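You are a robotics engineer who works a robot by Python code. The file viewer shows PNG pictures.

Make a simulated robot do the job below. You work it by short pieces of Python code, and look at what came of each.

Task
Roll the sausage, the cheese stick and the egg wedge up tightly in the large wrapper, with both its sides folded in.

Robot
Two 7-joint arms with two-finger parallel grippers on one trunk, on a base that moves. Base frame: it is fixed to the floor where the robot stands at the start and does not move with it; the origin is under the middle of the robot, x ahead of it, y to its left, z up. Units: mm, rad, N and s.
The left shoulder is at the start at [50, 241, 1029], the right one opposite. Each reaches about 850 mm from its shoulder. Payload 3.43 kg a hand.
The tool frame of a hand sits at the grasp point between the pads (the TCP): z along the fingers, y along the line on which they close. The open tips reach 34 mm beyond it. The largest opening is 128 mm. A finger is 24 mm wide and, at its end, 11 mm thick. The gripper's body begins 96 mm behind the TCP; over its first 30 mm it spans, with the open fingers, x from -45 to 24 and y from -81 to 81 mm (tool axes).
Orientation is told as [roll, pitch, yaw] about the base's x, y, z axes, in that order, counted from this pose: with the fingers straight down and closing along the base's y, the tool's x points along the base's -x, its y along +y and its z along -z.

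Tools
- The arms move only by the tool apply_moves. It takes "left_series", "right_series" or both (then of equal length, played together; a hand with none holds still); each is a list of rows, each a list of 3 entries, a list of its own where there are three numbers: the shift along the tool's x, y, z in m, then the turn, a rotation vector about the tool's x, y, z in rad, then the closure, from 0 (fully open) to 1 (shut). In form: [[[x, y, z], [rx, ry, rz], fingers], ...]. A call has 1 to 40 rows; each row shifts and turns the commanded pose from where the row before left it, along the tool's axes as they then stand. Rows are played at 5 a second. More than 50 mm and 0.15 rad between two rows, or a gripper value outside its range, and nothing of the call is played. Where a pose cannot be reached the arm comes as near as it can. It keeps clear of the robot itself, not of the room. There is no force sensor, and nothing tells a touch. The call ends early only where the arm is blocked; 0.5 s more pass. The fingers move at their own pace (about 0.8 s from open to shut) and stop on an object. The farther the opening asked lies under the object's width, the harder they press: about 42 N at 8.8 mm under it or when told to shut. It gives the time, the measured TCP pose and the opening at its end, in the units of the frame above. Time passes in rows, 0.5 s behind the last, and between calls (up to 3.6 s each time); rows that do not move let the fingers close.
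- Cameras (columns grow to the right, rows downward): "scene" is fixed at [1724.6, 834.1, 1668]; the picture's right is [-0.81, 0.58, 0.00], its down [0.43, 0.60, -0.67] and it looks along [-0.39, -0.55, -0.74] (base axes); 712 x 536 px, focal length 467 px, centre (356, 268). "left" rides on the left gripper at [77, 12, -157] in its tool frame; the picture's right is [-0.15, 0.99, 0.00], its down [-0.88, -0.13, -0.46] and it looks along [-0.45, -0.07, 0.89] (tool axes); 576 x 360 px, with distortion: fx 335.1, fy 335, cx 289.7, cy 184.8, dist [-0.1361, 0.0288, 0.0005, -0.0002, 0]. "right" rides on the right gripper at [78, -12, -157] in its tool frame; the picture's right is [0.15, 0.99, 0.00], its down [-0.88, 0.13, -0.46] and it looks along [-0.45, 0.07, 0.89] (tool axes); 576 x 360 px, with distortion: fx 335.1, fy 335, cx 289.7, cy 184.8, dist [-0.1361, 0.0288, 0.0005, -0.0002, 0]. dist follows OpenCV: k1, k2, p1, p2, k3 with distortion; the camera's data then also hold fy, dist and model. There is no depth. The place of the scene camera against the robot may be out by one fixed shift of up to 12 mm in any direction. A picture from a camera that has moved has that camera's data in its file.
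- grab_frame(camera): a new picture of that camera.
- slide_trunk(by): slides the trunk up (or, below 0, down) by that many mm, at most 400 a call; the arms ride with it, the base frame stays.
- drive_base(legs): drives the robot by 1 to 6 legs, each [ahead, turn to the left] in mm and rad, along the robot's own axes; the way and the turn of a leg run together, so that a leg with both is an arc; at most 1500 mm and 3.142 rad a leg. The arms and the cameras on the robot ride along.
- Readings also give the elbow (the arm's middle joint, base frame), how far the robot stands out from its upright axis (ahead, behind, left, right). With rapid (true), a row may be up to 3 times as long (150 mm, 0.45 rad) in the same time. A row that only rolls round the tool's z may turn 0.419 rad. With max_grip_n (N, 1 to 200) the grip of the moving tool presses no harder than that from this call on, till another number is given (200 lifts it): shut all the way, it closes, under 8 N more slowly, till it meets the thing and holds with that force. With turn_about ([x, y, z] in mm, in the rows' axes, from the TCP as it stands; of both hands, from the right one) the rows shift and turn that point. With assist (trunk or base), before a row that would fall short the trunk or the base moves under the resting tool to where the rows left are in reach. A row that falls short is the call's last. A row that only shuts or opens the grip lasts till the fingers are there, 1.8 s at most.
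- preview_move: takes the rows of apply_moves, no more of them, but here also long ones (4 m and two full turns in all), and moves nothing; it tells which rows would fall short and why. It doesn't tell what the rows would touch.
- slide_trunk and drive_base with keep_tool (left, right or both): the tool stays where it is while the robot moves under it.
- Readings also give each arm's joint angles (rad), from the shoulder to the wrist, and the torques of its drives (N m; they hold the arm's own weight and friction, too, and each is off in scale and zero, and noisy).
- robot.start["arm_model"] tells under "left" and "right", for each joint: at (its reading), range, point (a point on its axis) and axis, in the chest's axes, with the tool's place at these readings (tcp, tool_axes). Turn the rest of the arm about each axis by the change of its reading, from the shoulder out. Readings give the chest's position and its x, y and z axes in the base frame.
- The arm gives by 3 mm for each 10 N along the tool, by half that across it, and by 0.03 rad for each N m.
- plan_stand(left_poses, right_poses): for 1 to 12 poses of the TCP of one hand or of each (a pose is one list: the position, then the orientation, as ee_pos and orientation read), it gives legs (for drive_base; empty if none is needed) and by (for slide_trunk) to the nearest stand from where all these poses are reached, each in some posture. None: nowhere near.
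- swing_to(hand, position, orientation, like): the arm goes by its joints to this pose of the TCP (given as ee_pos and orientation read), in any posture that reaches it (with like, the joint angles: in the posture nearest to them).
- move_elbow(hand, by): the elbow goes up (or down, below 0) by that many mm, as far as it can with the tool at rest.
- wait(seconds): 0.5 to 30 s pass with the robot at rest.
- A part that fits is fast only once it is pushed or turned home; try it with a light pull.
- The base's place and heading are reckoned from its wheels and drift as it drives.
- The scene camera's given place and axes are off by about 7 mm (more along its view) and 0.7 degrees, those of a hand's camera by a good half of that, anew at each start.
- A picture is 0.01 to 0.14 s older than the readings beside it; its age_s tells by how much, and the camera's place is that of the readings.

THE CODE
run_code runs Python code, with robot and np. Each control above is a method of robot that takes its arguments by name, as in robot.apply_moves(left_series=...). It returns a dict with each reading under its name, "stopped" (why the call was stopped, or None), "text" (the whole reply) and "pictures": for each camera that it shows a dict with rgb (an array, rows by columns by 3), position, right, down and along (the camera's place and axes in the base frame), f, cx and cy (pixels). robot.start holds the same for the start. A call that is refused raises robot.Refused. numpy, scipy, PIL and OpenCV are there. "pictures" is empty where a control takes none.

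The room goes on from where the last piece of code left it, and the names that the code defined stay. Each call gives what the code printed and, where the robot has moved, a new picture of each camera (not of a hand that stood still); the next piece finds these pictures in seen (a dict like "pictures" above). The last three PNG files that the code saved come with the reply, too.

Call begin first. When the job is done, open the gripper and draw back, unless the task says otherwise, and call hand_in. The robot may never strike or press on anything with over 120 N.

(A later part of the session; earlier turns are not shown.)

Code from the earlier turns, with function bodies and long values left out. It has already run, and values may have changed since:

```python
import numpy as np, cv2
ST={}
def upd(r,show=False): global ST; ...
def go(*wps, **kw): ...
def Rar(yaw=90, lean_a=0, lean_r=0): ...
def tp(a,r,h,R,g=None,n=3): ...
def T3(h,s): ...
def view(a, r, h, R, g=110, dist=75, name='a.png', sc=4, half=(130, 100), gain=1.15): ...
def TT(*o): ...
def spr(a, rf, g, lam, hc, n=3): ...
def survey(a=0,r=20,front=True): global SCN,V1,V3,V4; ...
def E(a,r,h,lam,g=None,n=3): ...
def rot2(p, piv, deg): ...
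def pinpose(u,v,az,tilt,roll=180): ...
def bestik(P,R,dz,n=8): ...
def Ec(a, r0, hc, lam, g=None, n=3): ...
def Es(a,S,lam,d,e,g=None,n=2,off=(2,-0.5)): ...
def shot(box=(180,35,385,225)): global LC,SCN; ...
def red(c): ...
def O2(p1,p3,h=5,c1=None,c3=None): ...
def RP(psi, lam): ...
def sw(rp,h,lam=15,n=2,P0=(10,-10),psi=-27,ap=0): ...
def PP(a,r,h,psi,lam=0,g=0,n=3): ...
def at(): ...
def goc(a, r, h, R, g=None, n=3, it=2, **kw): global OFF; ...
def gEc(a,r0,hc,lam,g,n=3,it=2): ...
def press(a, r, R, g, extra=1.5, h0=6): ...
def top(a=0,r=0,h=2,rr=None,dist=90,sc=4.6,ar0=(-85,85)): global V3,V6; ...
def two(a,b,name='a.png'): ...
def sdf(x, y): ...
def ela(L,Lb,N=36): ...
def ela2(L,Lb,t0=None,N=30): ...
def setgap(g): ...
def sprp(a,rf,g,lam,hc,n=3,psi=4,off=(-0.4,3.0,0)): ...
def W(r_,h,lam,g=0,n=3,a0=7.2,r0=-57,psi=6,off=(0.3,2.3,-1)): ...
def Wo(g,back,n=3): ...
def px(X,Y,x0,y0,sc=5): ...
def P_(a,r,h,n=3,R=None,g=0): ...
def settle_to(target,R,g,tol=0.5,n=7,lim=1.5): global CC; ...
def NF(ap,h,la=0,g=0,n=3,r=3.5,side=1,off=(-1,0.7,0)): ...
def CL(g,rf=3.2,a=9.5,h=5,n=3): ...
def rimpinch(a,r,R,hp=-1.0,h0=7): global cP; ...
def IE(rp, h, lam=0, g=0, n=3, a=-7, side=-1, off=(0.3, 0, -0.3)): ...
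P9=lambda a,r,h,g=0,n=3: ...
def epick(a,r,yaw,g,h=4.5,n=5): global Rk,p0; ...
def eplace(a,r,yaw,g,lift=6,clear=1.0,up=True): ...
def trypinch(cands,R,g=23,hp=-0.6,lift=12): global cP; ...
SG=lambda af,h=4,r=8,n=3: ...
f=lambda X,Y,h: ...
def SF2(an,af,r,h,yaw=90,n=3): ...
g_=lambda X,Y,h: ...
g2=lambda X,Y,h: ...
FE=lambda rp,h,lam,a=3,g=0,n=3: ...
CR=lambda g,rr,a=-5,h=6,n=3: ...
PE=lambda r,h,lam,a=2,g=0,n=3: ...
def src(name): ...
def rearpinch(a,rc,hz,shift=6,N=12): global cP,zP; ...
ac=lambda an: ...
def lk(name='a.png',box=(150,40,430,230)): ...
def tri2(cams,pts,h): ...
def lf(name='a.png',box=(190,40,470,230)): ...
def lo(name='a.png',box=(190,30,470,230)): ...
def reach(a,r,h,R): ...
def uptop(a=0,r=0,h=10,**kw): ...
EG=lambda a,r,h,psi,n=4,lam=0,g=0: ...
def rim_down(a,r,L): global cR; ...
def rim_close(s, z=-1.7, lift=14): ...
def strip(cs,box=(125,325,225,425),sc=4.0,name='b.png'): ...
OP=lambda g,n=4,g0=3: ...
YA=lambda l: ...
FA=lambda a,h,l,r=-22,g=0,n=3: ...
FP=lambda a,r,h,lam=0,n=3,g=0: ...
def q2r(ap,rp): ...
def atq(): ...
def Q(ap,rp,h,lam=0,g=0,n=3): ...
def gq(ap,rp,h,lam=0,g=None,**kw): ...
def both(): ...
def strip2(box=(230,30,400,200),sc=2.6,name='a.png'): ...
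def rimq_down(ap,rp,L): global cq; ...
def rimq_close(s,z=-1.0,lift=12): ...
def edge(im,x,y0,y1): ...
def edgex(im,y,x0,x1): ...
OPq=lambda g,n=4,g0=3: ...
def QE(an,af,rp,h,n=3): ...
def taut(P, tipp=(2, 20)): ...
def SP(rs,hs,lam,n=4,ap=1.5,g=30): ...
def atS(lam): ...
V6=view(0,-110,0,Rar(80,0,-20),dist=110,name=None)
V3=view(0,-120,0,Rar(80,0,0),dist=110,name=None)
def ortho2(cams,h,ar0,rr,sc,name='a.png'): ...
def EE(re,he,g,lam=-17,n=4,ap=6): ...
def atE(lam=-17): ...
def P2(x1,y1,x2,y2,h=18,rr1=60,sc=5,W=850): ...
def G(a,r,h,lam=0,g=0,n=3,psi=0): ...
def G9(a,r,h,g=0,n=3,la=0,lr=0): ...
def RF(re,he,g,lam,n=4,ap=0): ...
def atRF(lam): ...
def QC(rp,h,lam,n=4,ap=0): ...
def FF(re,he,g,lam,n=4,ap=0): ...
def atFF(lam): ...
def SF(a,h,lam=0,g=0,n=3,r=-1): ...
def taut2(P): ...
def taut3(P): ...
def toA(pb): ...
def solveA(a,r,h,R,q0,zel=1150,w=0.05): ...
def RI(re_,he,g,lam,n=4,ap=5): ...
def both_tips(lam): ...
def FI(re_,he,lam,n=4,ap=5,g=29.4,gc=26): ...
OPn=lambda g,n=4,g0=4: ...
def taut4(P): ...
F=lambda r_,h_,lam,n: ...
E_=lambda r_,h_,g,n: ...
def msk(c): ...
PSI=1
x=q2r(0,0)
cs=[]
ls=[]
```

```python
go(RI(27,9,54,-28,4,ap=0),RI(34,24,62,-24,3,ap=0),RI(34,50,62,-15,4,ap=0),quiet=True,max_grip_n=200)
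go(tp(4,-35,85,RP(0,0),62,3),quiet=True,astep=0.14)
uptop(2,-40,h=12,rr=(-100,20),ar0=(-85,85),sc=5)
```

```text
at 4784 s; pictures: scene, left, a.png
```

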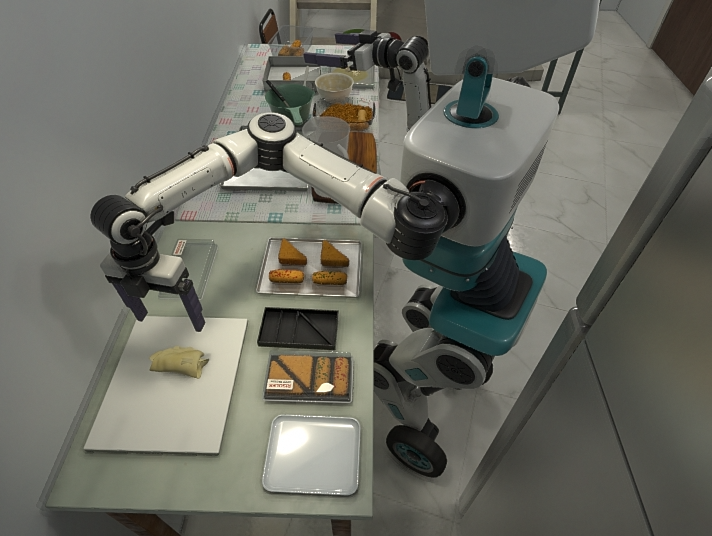

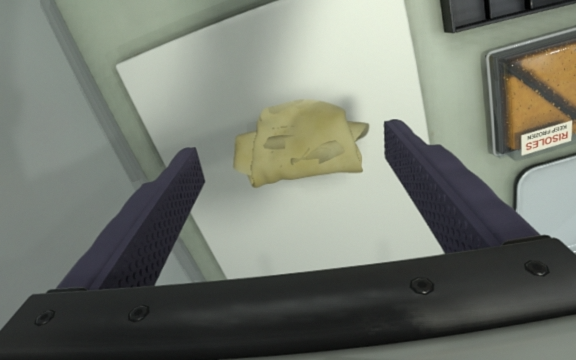

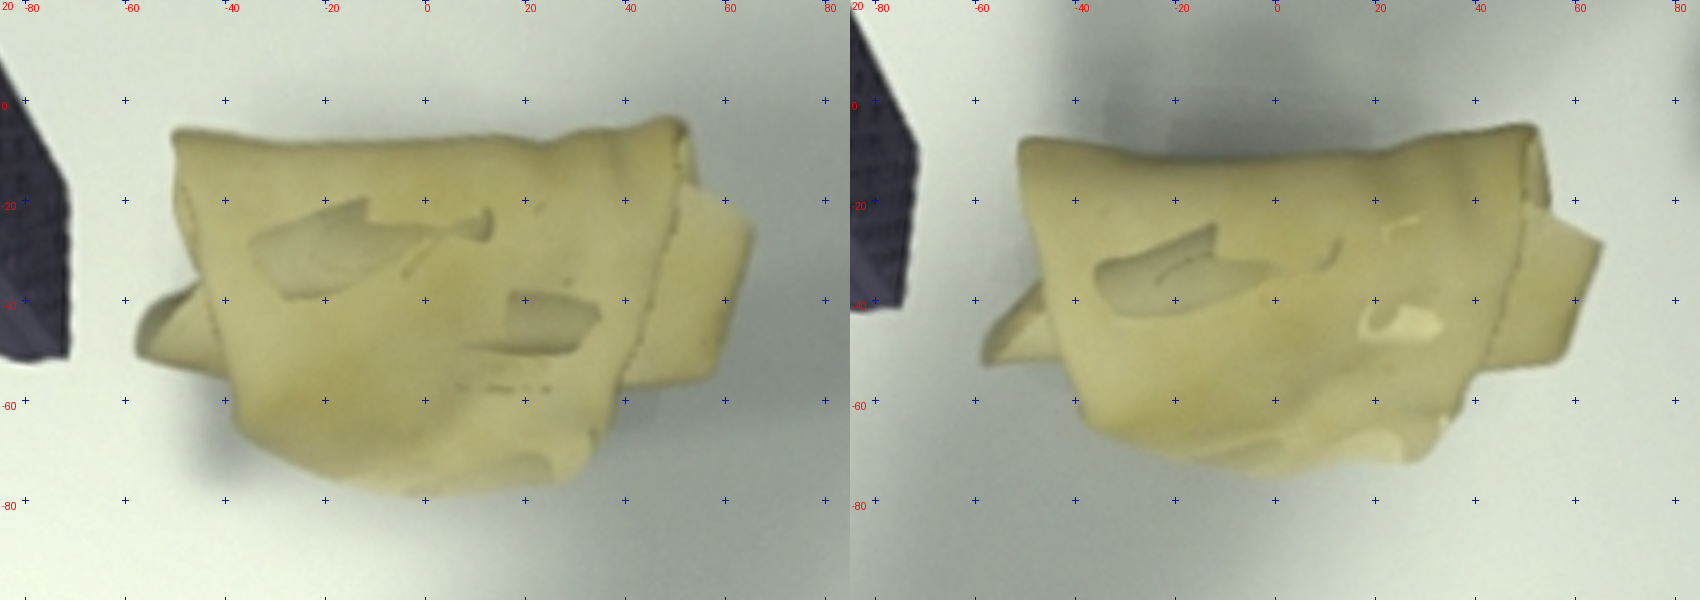

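```python
O=np.array([0.,0.]);PSI=0
go(tp(2,-100,95,Rar(90,0,0),20,4),quiet=True,max_grip_n=200)
go(tp(2,-100,60,RP(0,-4),0,6),quiet=True,astep=0.14)
gq(2,-98,20,-4,0,n=4,it=2)
gq(2,-97,6,-4,0,n=3,it=2)
cs=[];ls=[]
go(RF(-83,1.3,1,-4,3,ap=2),quiet=True);print(atRF(-4),ST['left_elbow'])
go(RF(-70,1.3,1,-4,4,ap=2),quiet=True);print(atRF(-4));both()
go(RF(-66,10,1,0,4,ap=2),quiet=True);print(atRF(0));both()
go(RF(-62,20,1,5,4,ap=2),quiet=True);print(atRF(5));both()
strip(ls,box=(230,20,450,240),sc=2.6,name='a.png');strip(cs,box=(130,310,230,410),name='b.png',sc=5)
```

```text
at [  0.3 -97.   19.3] off [2.9 3.  3.5] gap 0.0
 q [  0.3 -97.   19.3]
at [  3.4 -96.5   5.4] off [5.8 2.5 3.5] gap 0.0
 q [  3.4 -96.5   5.4]
[  2.3 -83.8   2.2   0. ] [1409.7, 125.1, 1126.7]
[  0.4 -71.3   0.3   0. ]
[  1.7 -66.8   9.8   0. ]
[  0.  -63.   19.7   0. ]
at 4796 s; pictures: scene, left, a.png, b.png
```

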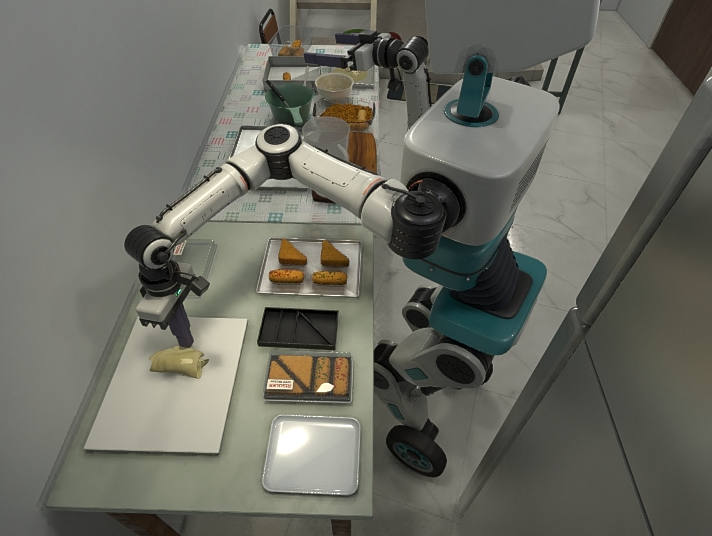

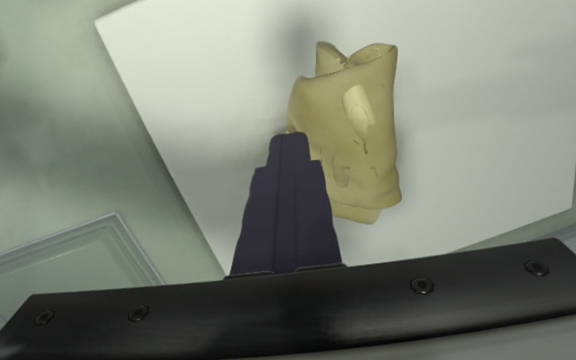

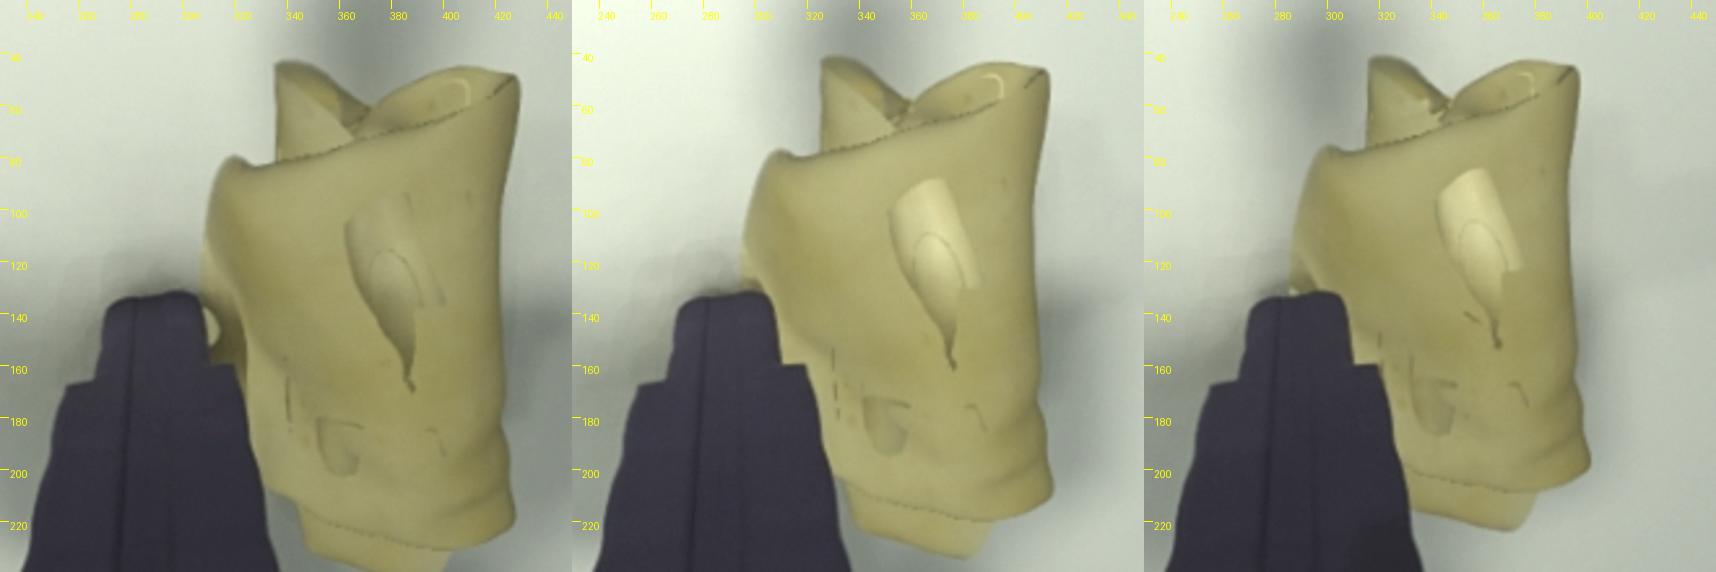

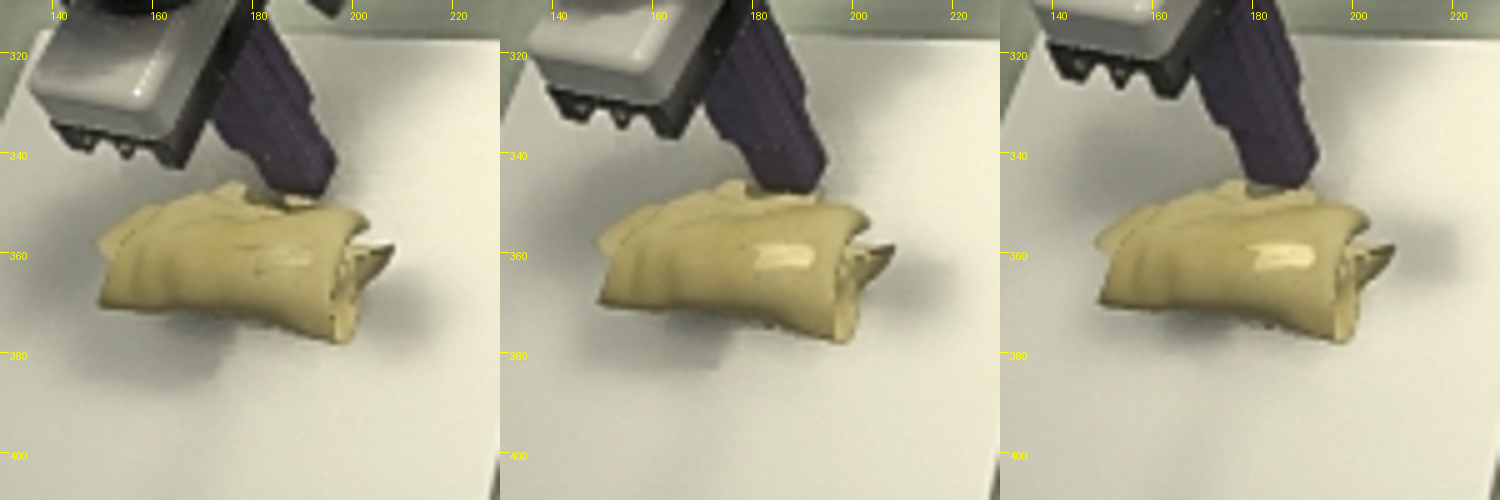

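```python
go(RF(-70,40,1,5,3,ap=2),quiet=True,max_grip_n=200)
go(EE(-86,40,90,12,5,2),quiet=True);setgap(90)
l=np.radians(12);gq(2,-86+45*np.cos(l),14+45*np.sin(l),12,90,n=4,it=2);print(atE(12))
cs=[];ls=[]
go(EE(-85,6,90,12,3,2),EE(-83,2.7,90,12,3,2),quiet=True);print(atE(12))
go(EE(-67,2.7,90,12,6,2),quiet=True);print(atE(12));both()
go(EE(-62,9,90,12,5,2),quiet=True);print(atE(12));both()
go(EE(-59,17,90,12,5,2),quiet=True);print(atE(12));both()
strip(ls,box=(180,30,400,250),sc=2.6,name='a.png');strip(cs,box=(130,310,230,410),name='b.png',sc=5);print(ST['left_elbow'])
```

```text
gap set 89.8
at [  2.2 -43.   23.3] off [5.  2.2 3.6] gap 89.8
 q [  2.2 -43.   23.3]
[  2.2 -86.9  14.   89.8]
[  1.6 -84.1   2.5  89.8]
[  1.2 -67.1   2.1  89.8]
[  0.9 -61.6   8.7  89.7]
[  1.  -60.   16.2  89.7]
[1407.8, 125.0, 1112.1]
at 4806 s; pictures: scene, left, a.png, b.png
```

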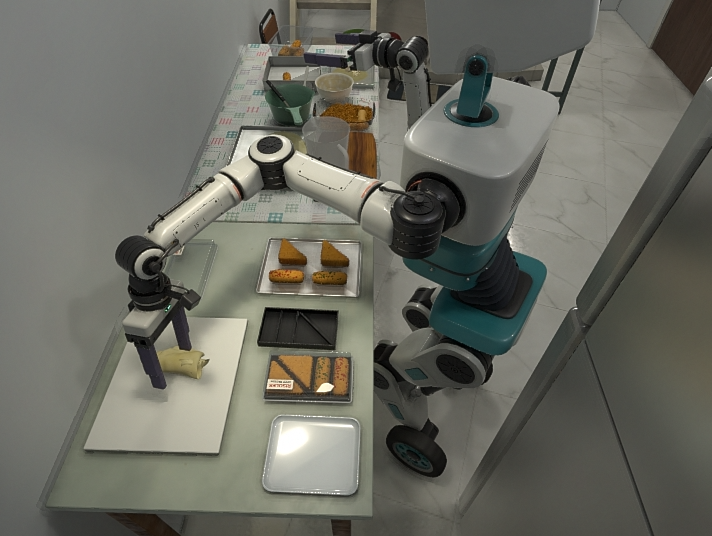

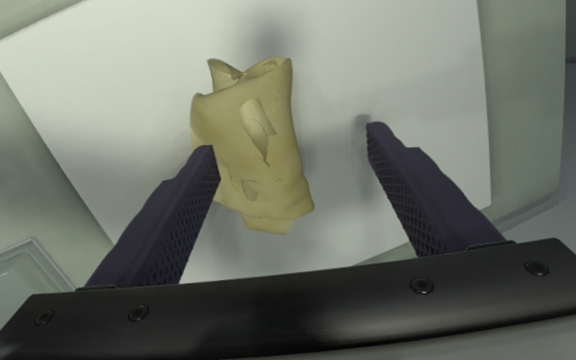

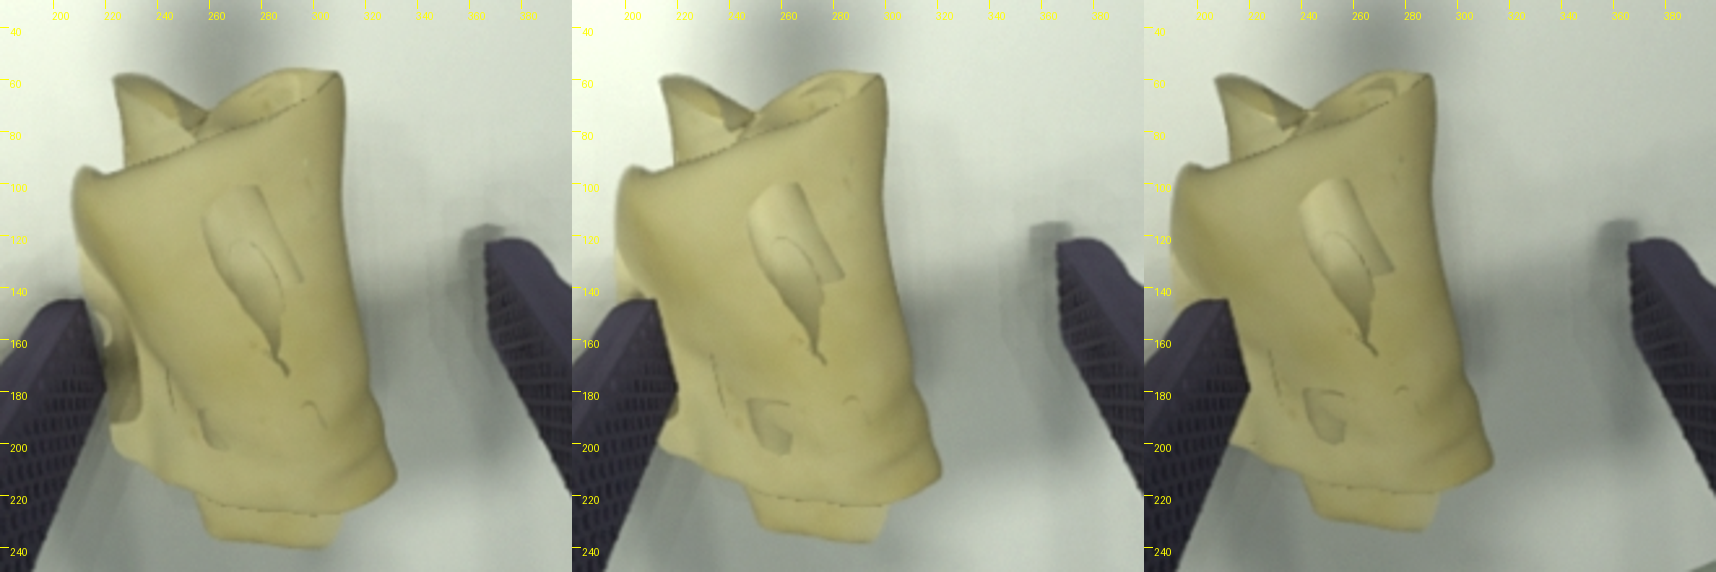

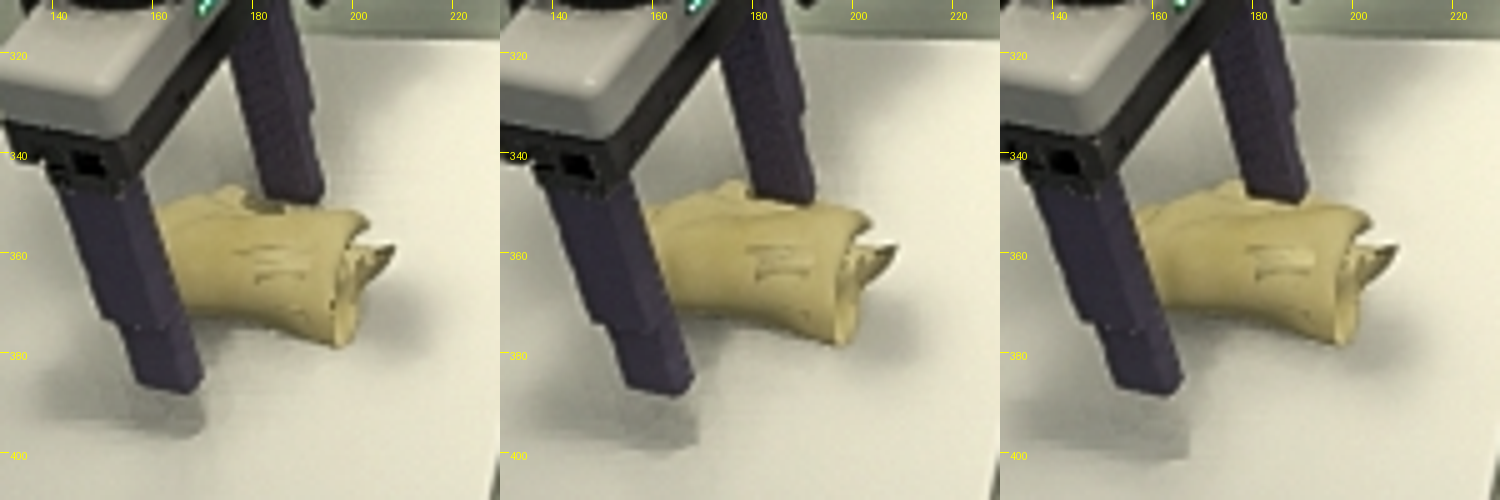

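```python
go(EE(-68,26,90,12,3,2),EE(-84,28,90,18,4,-28),quiet=True)
cs=[];ls=[]
go(EE(-84,10,90,18,4,-28),EE(-80,4.2,90,18,3,-28),quiet=True);print(atE(18));both()
go(EE(-62,4.2,90,18,6,-28),quiet=True);print(atE(18));both()
go(EE(-58,12,90,18,5,-28),quiet=True);print(atE(18));both()
strip(ls,box=(170,70,390,290),sc=2.6,name='a.png');strip(cs,box=(130,310,230,410),name='b.png',sc=5);print(ST['left_elbow'])
```

```text
[-28.4 -80.6   3.9  89.7]
[-27.9 -63.5   4.3  90. ]
[-28.2 -58.5  11.   90. ]
[1371.6, 120.4, 1102.5]
at 4813 s; pictures: scene, left, a.png, b.png
```

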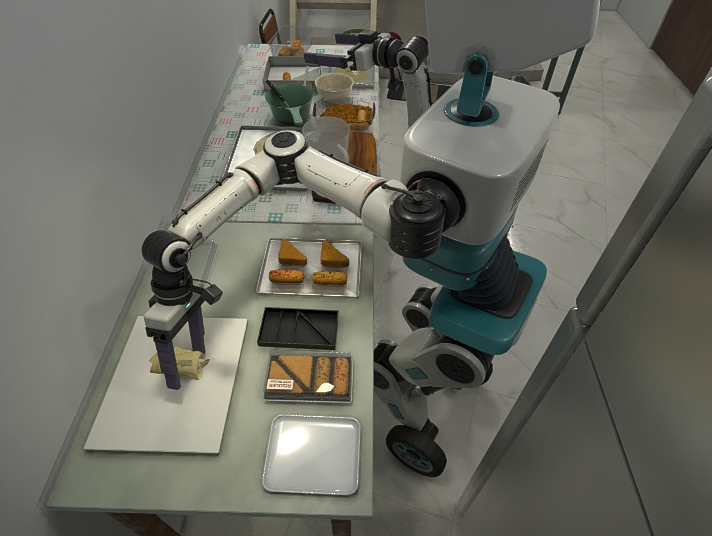

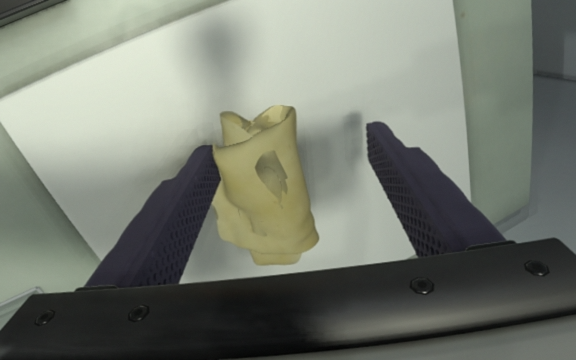

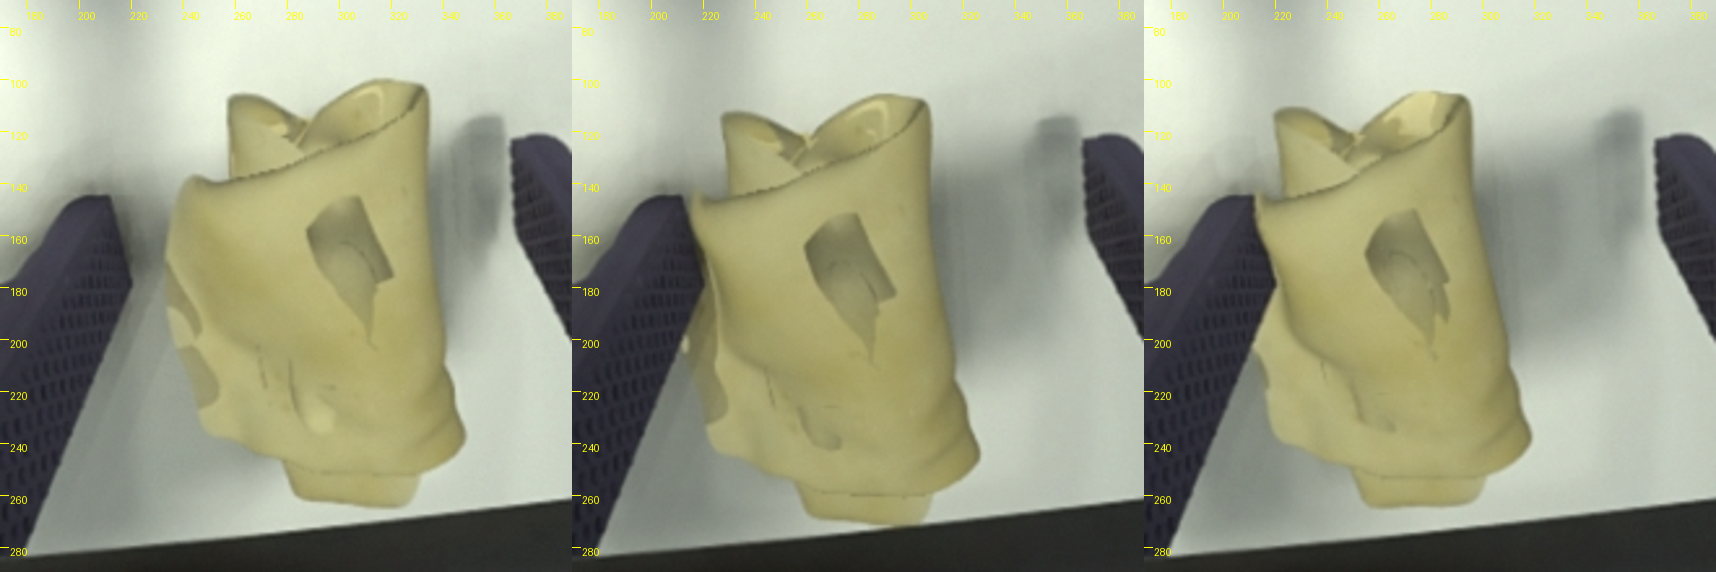

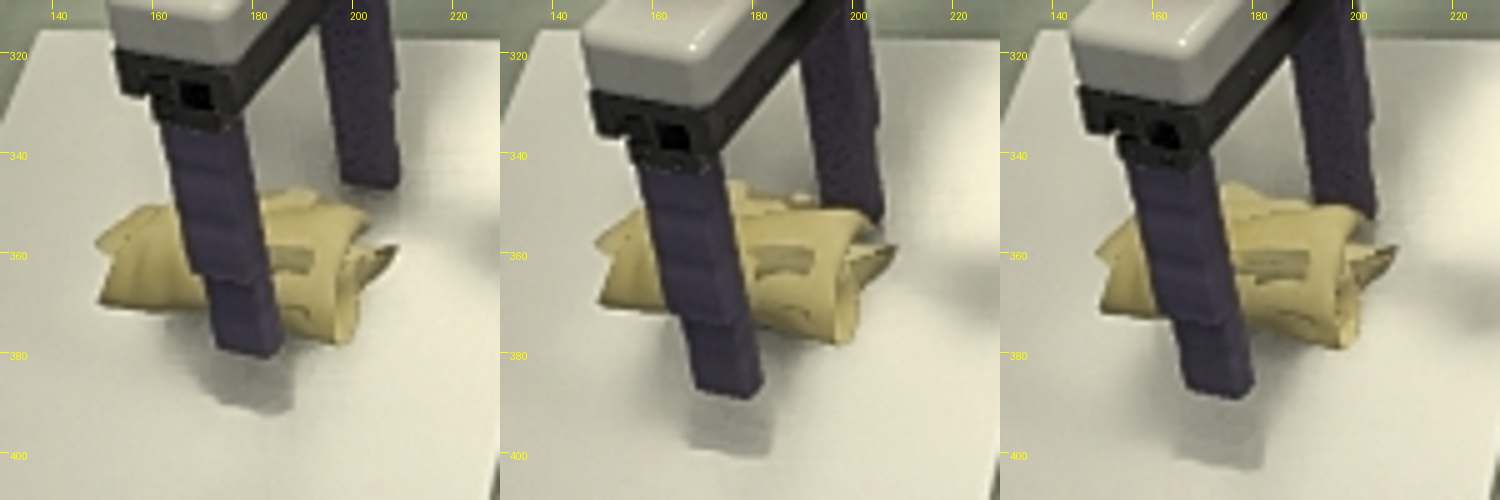

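```python
cs=[];ls=[]
go(EE(-54,19,90,18,4,-28),quiet=True);print(atE(18));both()
go(EE(-48,26,90,18,4,-27),quiet=True);print(atE(18));both()
go(EE(-38,31,90,18,4,-25),quiet=True);print(atE(18));both()
strip(ls,box=(150,70,370,290),sc=2.6,name='a.png');strip(cs,box=(130,310,230,410),name='b.png',sc=5);print(ST['left_elbow'])
```

```text
[-28.3 -53.5  19.2  90. ]
[-27.8 -47.8  25.   90. ]
[-26.  -39.   31.6  90. ]
[1389.5, 121.6, 1109.3]
at 4817 s; pictures: scene, left, a.png, b.png
```

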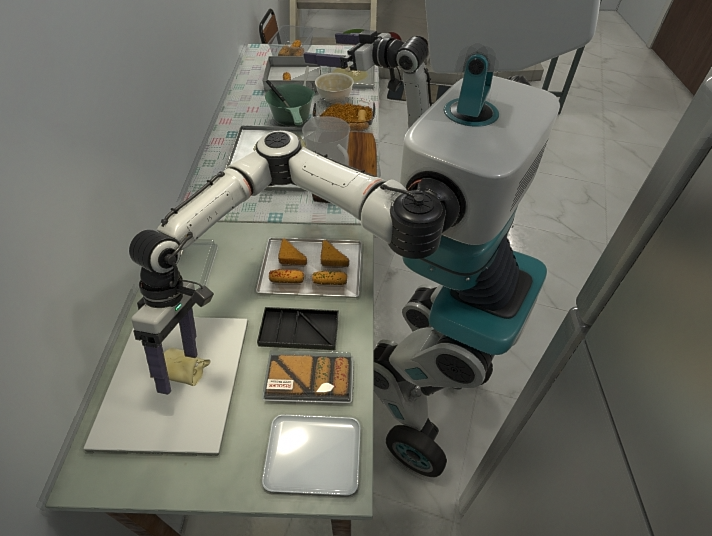

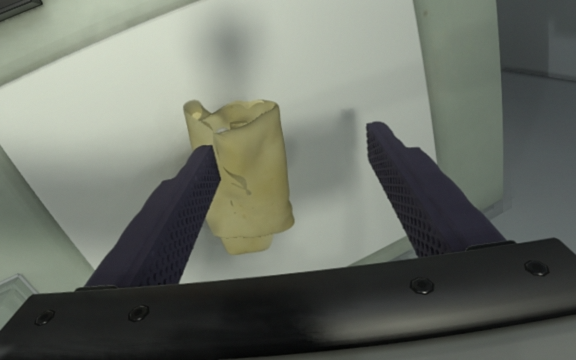

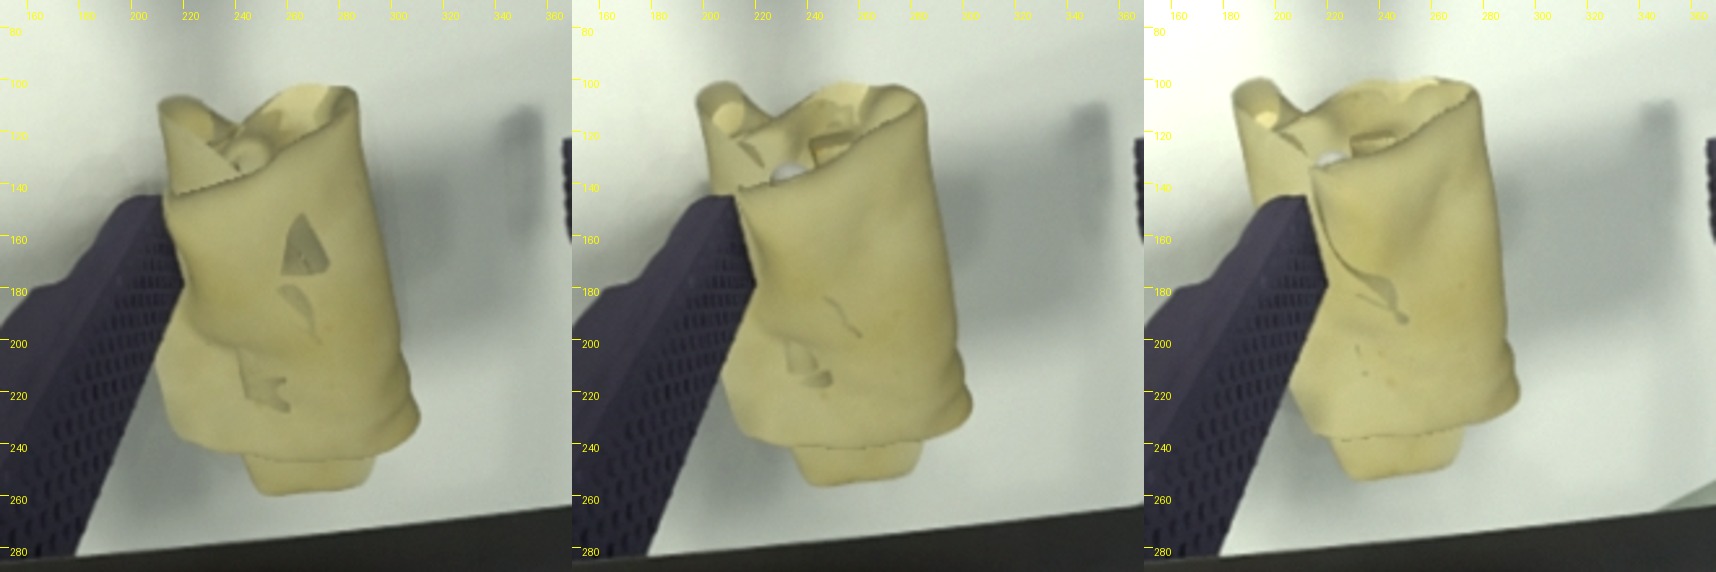

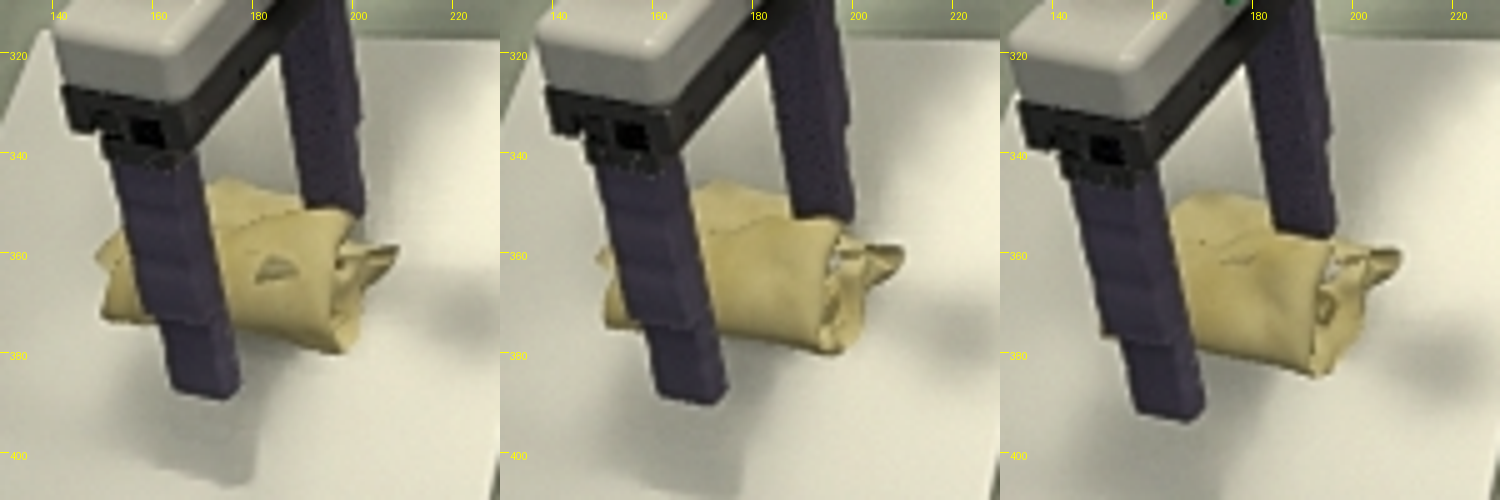

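```python
import time, linecache
for n in ['go','RP','Rar','goc','setgap','uptop','view','both','Q','atq','gq','rimq_down','rimq_close','EE','atE','RF','atRF','RI','FI','both_tips']:
    try:
        print('-----',n); print(src(n))
    except Exception as e:
        print(n,e)
```

```text
----- go
('code29', 'def go(*wps,**kw):\n    # wps: (pos in table frame or None, R or None, gap mm or None[, n rows])\n    w=[(None if p[0] is None else T2B(p[0]),p[1] if len(p)>1 else None,None if len(p)<3 or p[2] is None else gap2c(p[2]))+tuple(p[3:]) for p in wps]\n    return mv(left=w,usecmd=True,**kw)\n')
----- RP
('code183', "def RP(psi,lam):\n    # closing along r' (r turned by psi about z), leaning lam toward +r'\n    return Rot.from_rotvec(Zt*np.radians(psi)).as_matrix()@Y0(lam)\n")
----- Rar
('code44', 'def Rar(yaw=90,lean_a=0,lean_r=0):\n    # yaw: tool azimuth relative to a; lean_a>0: fingers point toward +a; lean_r>0: fingers point toward +r\n    A=T2B([np.cos(np.radians(AZ)),np.sin(np.radians(AZ)),0]);Rr_=np.cross(Zt,A)\n    return Rot.from_rotvec(A*np.radians(lean_r)).as_matrix()@Rot.from_rotvec(-Rr_*np.radians(lean_a)).as_matrix()@RTt(AZ+yaw,0,0)\n')
----- goc
('code191', "def goc(a,r,h,R,g=None,n=3,it=2,**kw):\n    # go to a fingertip pose in free air and trim off the arm's error\n    global OFF\n    for i in range(it):\n        c=np.array([a,r,h])-OFF\n        go(tp(*c,R,g,n if i==0 else 2),quiet=True,**kw);OFF=at()-c\n        if np.abs(at()-[a,r,h]).max()<0.7: break\n    print('at',at(),'off',np.round(OFF,1),'gap',ST['left_finger_gap'])\n")
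----- setgap
('code214', "def setgap(g):\n    for i in range(5):\n        upd(robot.apply_moves(left_series=[[[0,0,0],[0,0,0],gap2c(g)]],max_grip_n=200));GR['left']=gap2c(g)\n        if abs(ST['left_finger_gap']-g)<1.2: break\n    print('gap set',ST['left_finger_gap'])\n")
----- uptop
('code458', "def uptop(a=0,r=0,h=10,**kw):\n    go(tp(a,r,95,tcp('left')[1],None,3),quiet=True,max_grip_n=200)\n    go(tp(a,r,95,Rar(90,0,0),100,5),quiet=True,astep=0.14)\n    top(a,r,h=h,**kw)\n")
----- view
('code106', "def view(a,r,h,R,g=110,dist=75,name='a.png',sc=4,half=(130,100),gain=1.15):\n    # put the point (a,r,h) near the picture centre; fingertips 'dist' short of it along the tool z\n    P=ar(a,r,793.2+h);z=B2T(R[:,2]);x=B2T(R[:,0])\n    T=P-z*(dist+34)+x*(0.35*dist)\n    go((T,R,g,3),quiet=True,step=30)\n    c=snap();u,v=proj(c,[T2B(P)])[0];u=int(u);v=int(v)\n    box=(max(0,u-half[0]),max(0,v-half[1]),min(576,u+half[0]),min(360,v+half[1]))\n    crop(c,box,sc,name=name,gain=gain,grid=20);return c\n")
----- both
('code526', "def both():\n    cs.append(fix(grab('scene'),SE));ls.append(snap())\n")
----- Q
('code525', 'def Q(ap,rp,h,lam=0,g=0,n=3):\n    x=q2r(ap,rp);return tp(x[0]-OFF[0],x[1]-OFF[1],h-OFF[2],RP(PSI,lam),g,n)\n')
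----- atq
('code525', 'def atq():\n    p=at();t=np.radians(PSI);d=p[:2]-O\n    return np.round([d[0]*np.cos(t)+d[1]*np.sin(t),-d[0]*np.sin(t)+d[1]*np.cos(t),p[2]],1)\n')
----- gq
('code525', "def gq(ap,rp,h,lam=0,g=None,**kw):\n    x=q2r(ap,rp);goc(x[0],x[1],h,RP(PSI,lam),g,**kw);print(' q',atq())\n")
----- rimq_down
('code533', 'def rimq_down(ap,rp,L):\n    global cq\n    x=q2r(ap,rp)\n    go(tp(x[0],x[1],40,RP(PSI,L),24,4),quiet=True,max_grip_n=200);setgap(23)\n    gq(ap,rp,18,L,23,n=3,it=1)\n    gq(ap,rp,7,L,23,n=4,it=2)\n    cq=(ap,rp)\n')
----- rimq_close
('code533', "def rimq_close(s,z=-1.0,lift=12):\n    ap,rp=cq\n    go(Q(ap,rp,3,3*s,23,2),Q(ap,rp,1,3*s,23,2),Q(ap,rp,z,3*s,23,2),quiet=True);print('down',atq())\n    go(Q(ap,rp+4.5*s,z,3*s,14,3),Q(ap,rp+4.5*s,z,3*s,13,2),quiet=True,max_grip_n=15)\n    go(Q(ap,rp+5*s,z,2*s,12,2),Q(ap,rp+6.5*s,z,2*s,6,3),quiet=True,max_grip_n=15)\n    go(Q(ap,rp+8*s,z,2*s,0,3),Q(ap,rp+8*s,z,2*s,0,2),quiet=True,max_grip_n=15);print('shut',atq(),ST['left_finger_gap'])\n    go(Q(ap,rp+11*s,lift,0,0,3),quiet=True);print('up',atq(),ST['left_finger_gap'])\n")
----- EE
('code567', 'def EE(re,he,g,lam=-17,n=4,ap=6):\n    l=np.radians(lam);return Q(ap,re+g/2*np.cos(l),he+g/2*np.sin(l),lam,g,n)\n')
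----- atE
('code567', "def atE(lam=-17):\n    l=np.radians(lam);p=atq();g=ST['left_finger_gap'];return np.round([p[0],p[1]-g/2*np.cos(l),p[2]-g/2*np.sin(l),g],1)\n")
----- RF
('code601', 'def RF(re,he,g,lam,n=4,ap=0):\n    l=np.radians(lam);d=g/2+11;return Q(ap,re-d*np.cos(l),he-d*np.sin(l),lam,g,n)\n')
----- atRF
('code601', "def atRF(lam):\n    l=np.radians(lam);p=atq();g=ST['left_finger_gap'];d=g/2+11;return np.round([p[0],p[1]+d*np.cos(l),p[2]+d*np.sin(l),g],1)\n")
----- RI
('code665', 'def RI(re_,he,g,lam,n=4,ap=5):\n    l=np.radians(lam);return Q(ap,re_-g/2*np.cos(l),he-g/2*np.sin(l),lam,g,n)\n')
----- FI
('code669', 'def FI(re_,he,lam,n=4,ap=5,g=29.4,gc=26):\n    l=np.radians(lam);return Q(ap,re_+g/2*np.cos(l),he+g/2*np.sin(l),lam,gc,n)\n')
----- both_tips
('code665', "def both_tips(lam):\n    l=np.radians(lam);p=atq();g=ST['left_finger_gap'];n=np.array([np.cos(l),np.sin(l)])\n    print('a',p[0],'front',np.round(p[1:]-g/2*n,1),'rear',np.round(p[1:]+g/2*n,1),'gap',g,'elbow z',ST['left_elbow'][2])\n")
at 4817 s; pictures: none, as the robot has not moved
```

```python
cs=[];ls=[]
both()
go(EE(-25,37,90,14,4,-22),quiet=True);print(atE(14));both()
go(EE(-10,37,90,8,4,-18),quiet=True);print(atE(8));both()
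strip(ls,box=(130,50,400,300),sc=2.2,name='a.png');strip(cs,box=(130,300,250,410),name='b.png',sc=4.5);print(ST['left_elbow'])
```

```text
[-22.9 -25.8  35.6  89.8]
[-18.7 -10.5  35.9  89.8]
[1456.1, 154.2, 1137.8]
at 4822 s; pictures: scene, left, a.png, b.png
```

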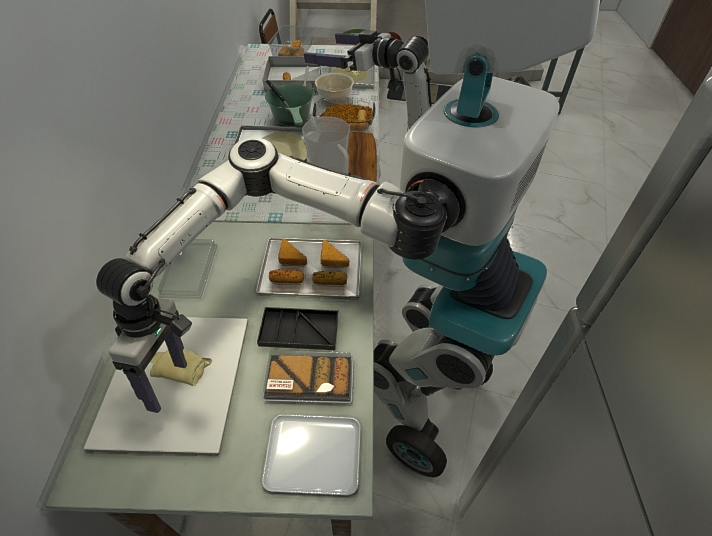

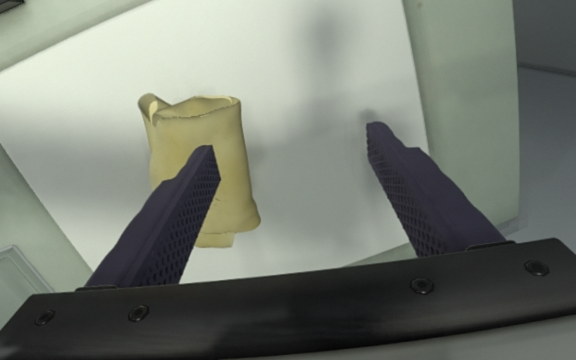

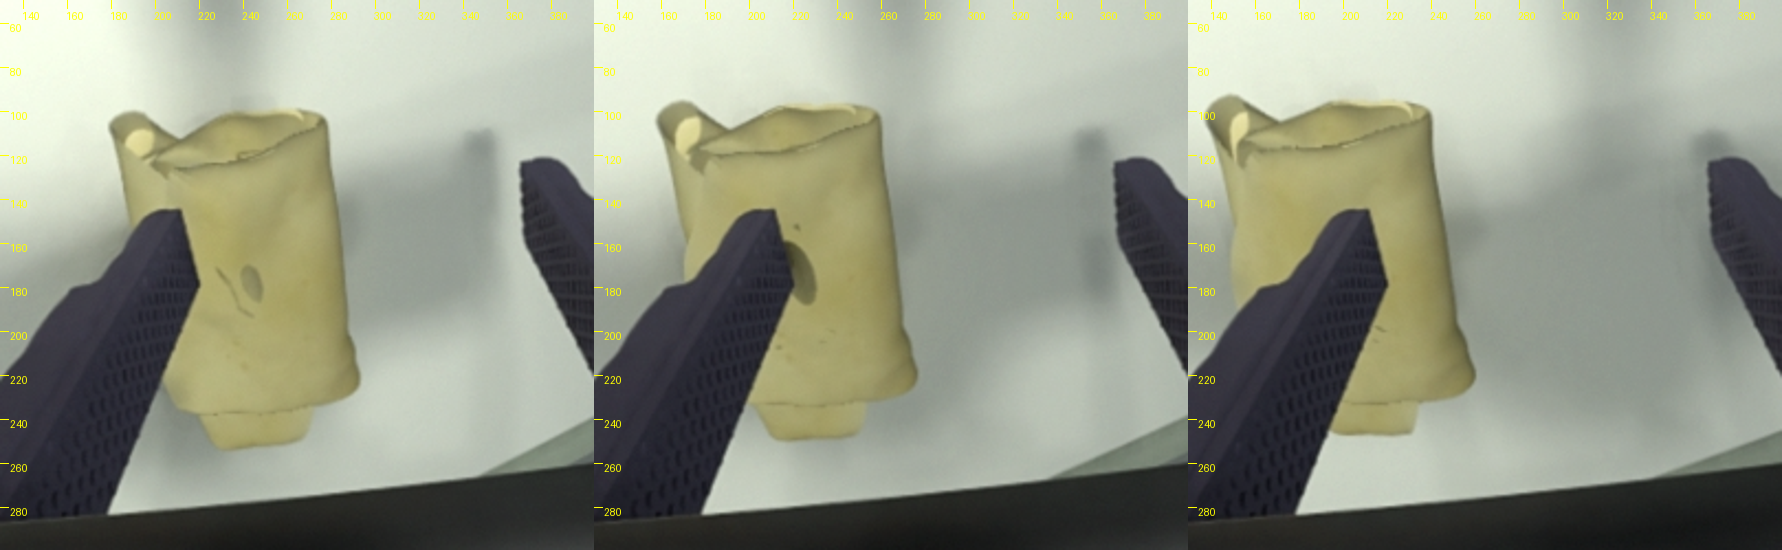

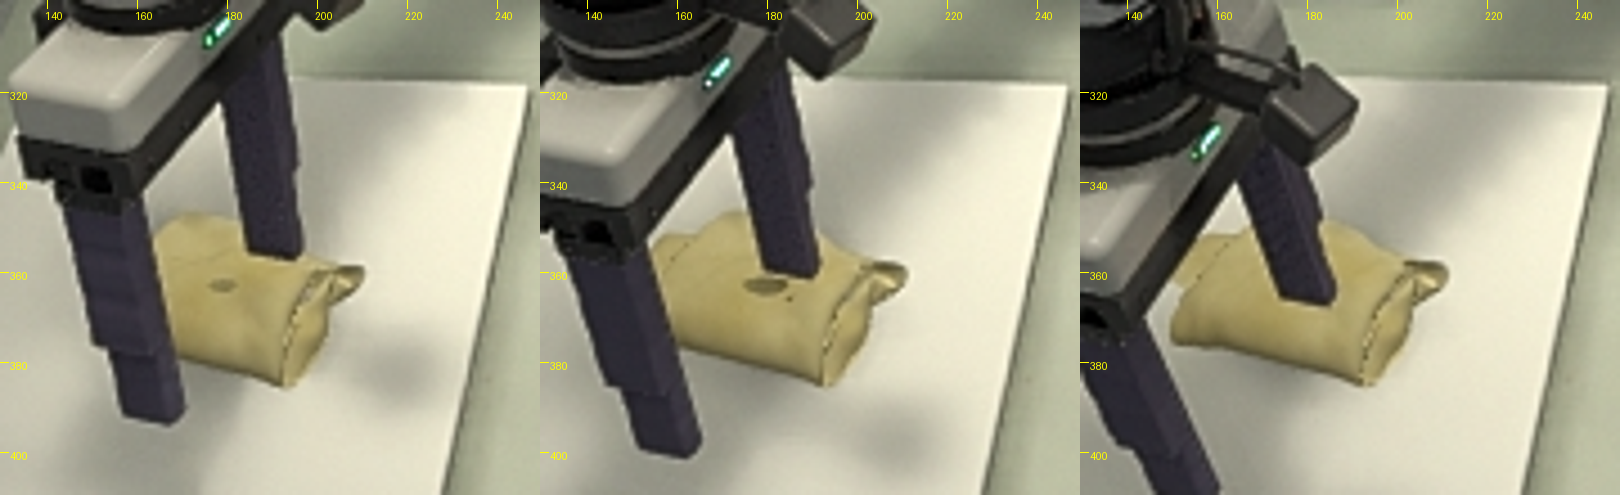

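```python
go(EE(-10,60,90,8,4,-18),quiet=True)
uptop(2,-40,h=12,rr=(-110,30),ar0=(-85,85),sc=5)
```

```text
at 4829 s; pictures: scene, left, a.png
```

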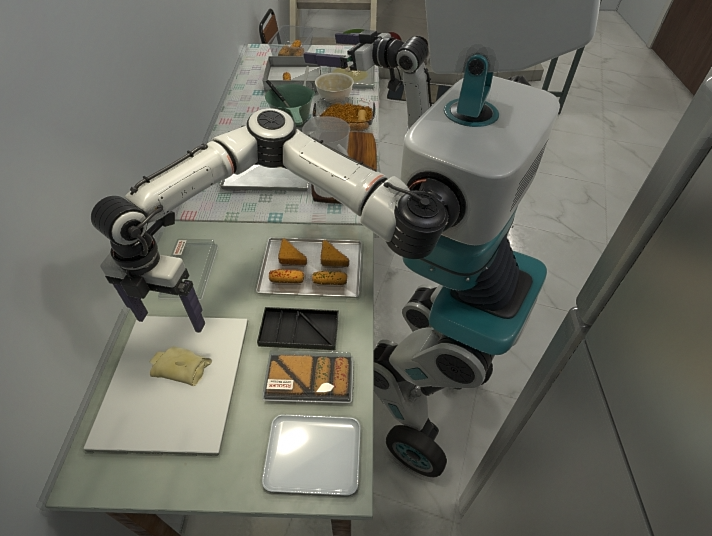

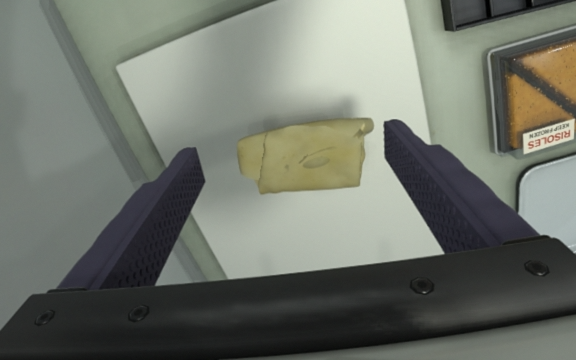

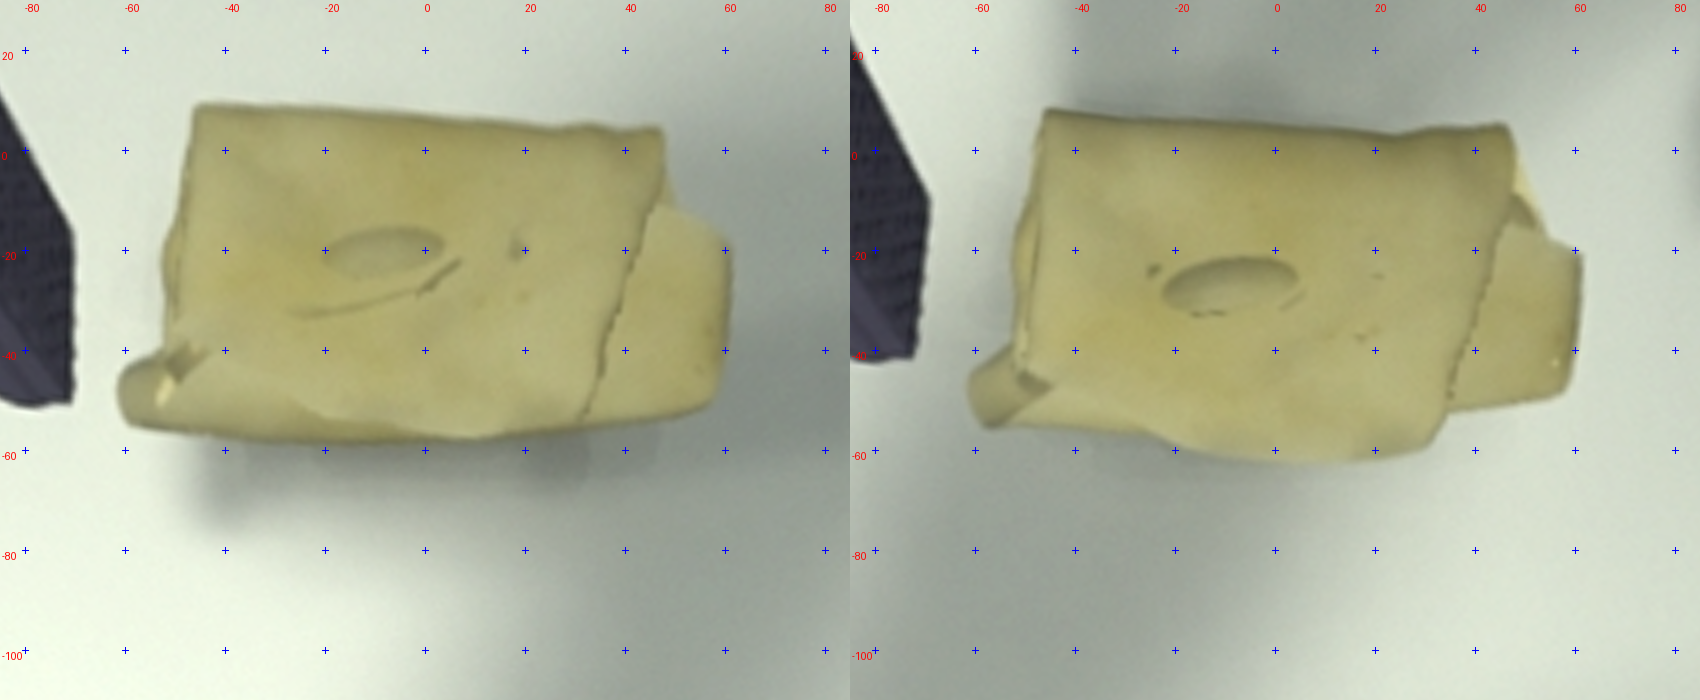

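```python
T3_,T6_=V3,V6
upd(robot.move_elbow(hand='left',by=200));print(ST['left_elbow'])
go(tp(4,-70,90,Rar(90,0,18),110,4),quiet=True);upd(robot.move_elbow(hand='left',by=200));print(ST['left_elbow'])
F1=view(2,-45,14,Rar(90,0,40),g=110,dist=60,name='a.png',sc=6,half=(110,70));print(ST['left_elbow'])
```

```text
[1463.0, 260.1, 1324.5]
[1404.4, 201.7, 1303.1]
[1318.5, 179.1, 914.3]
at 4836 s; pictures: scene, left, a.png
```

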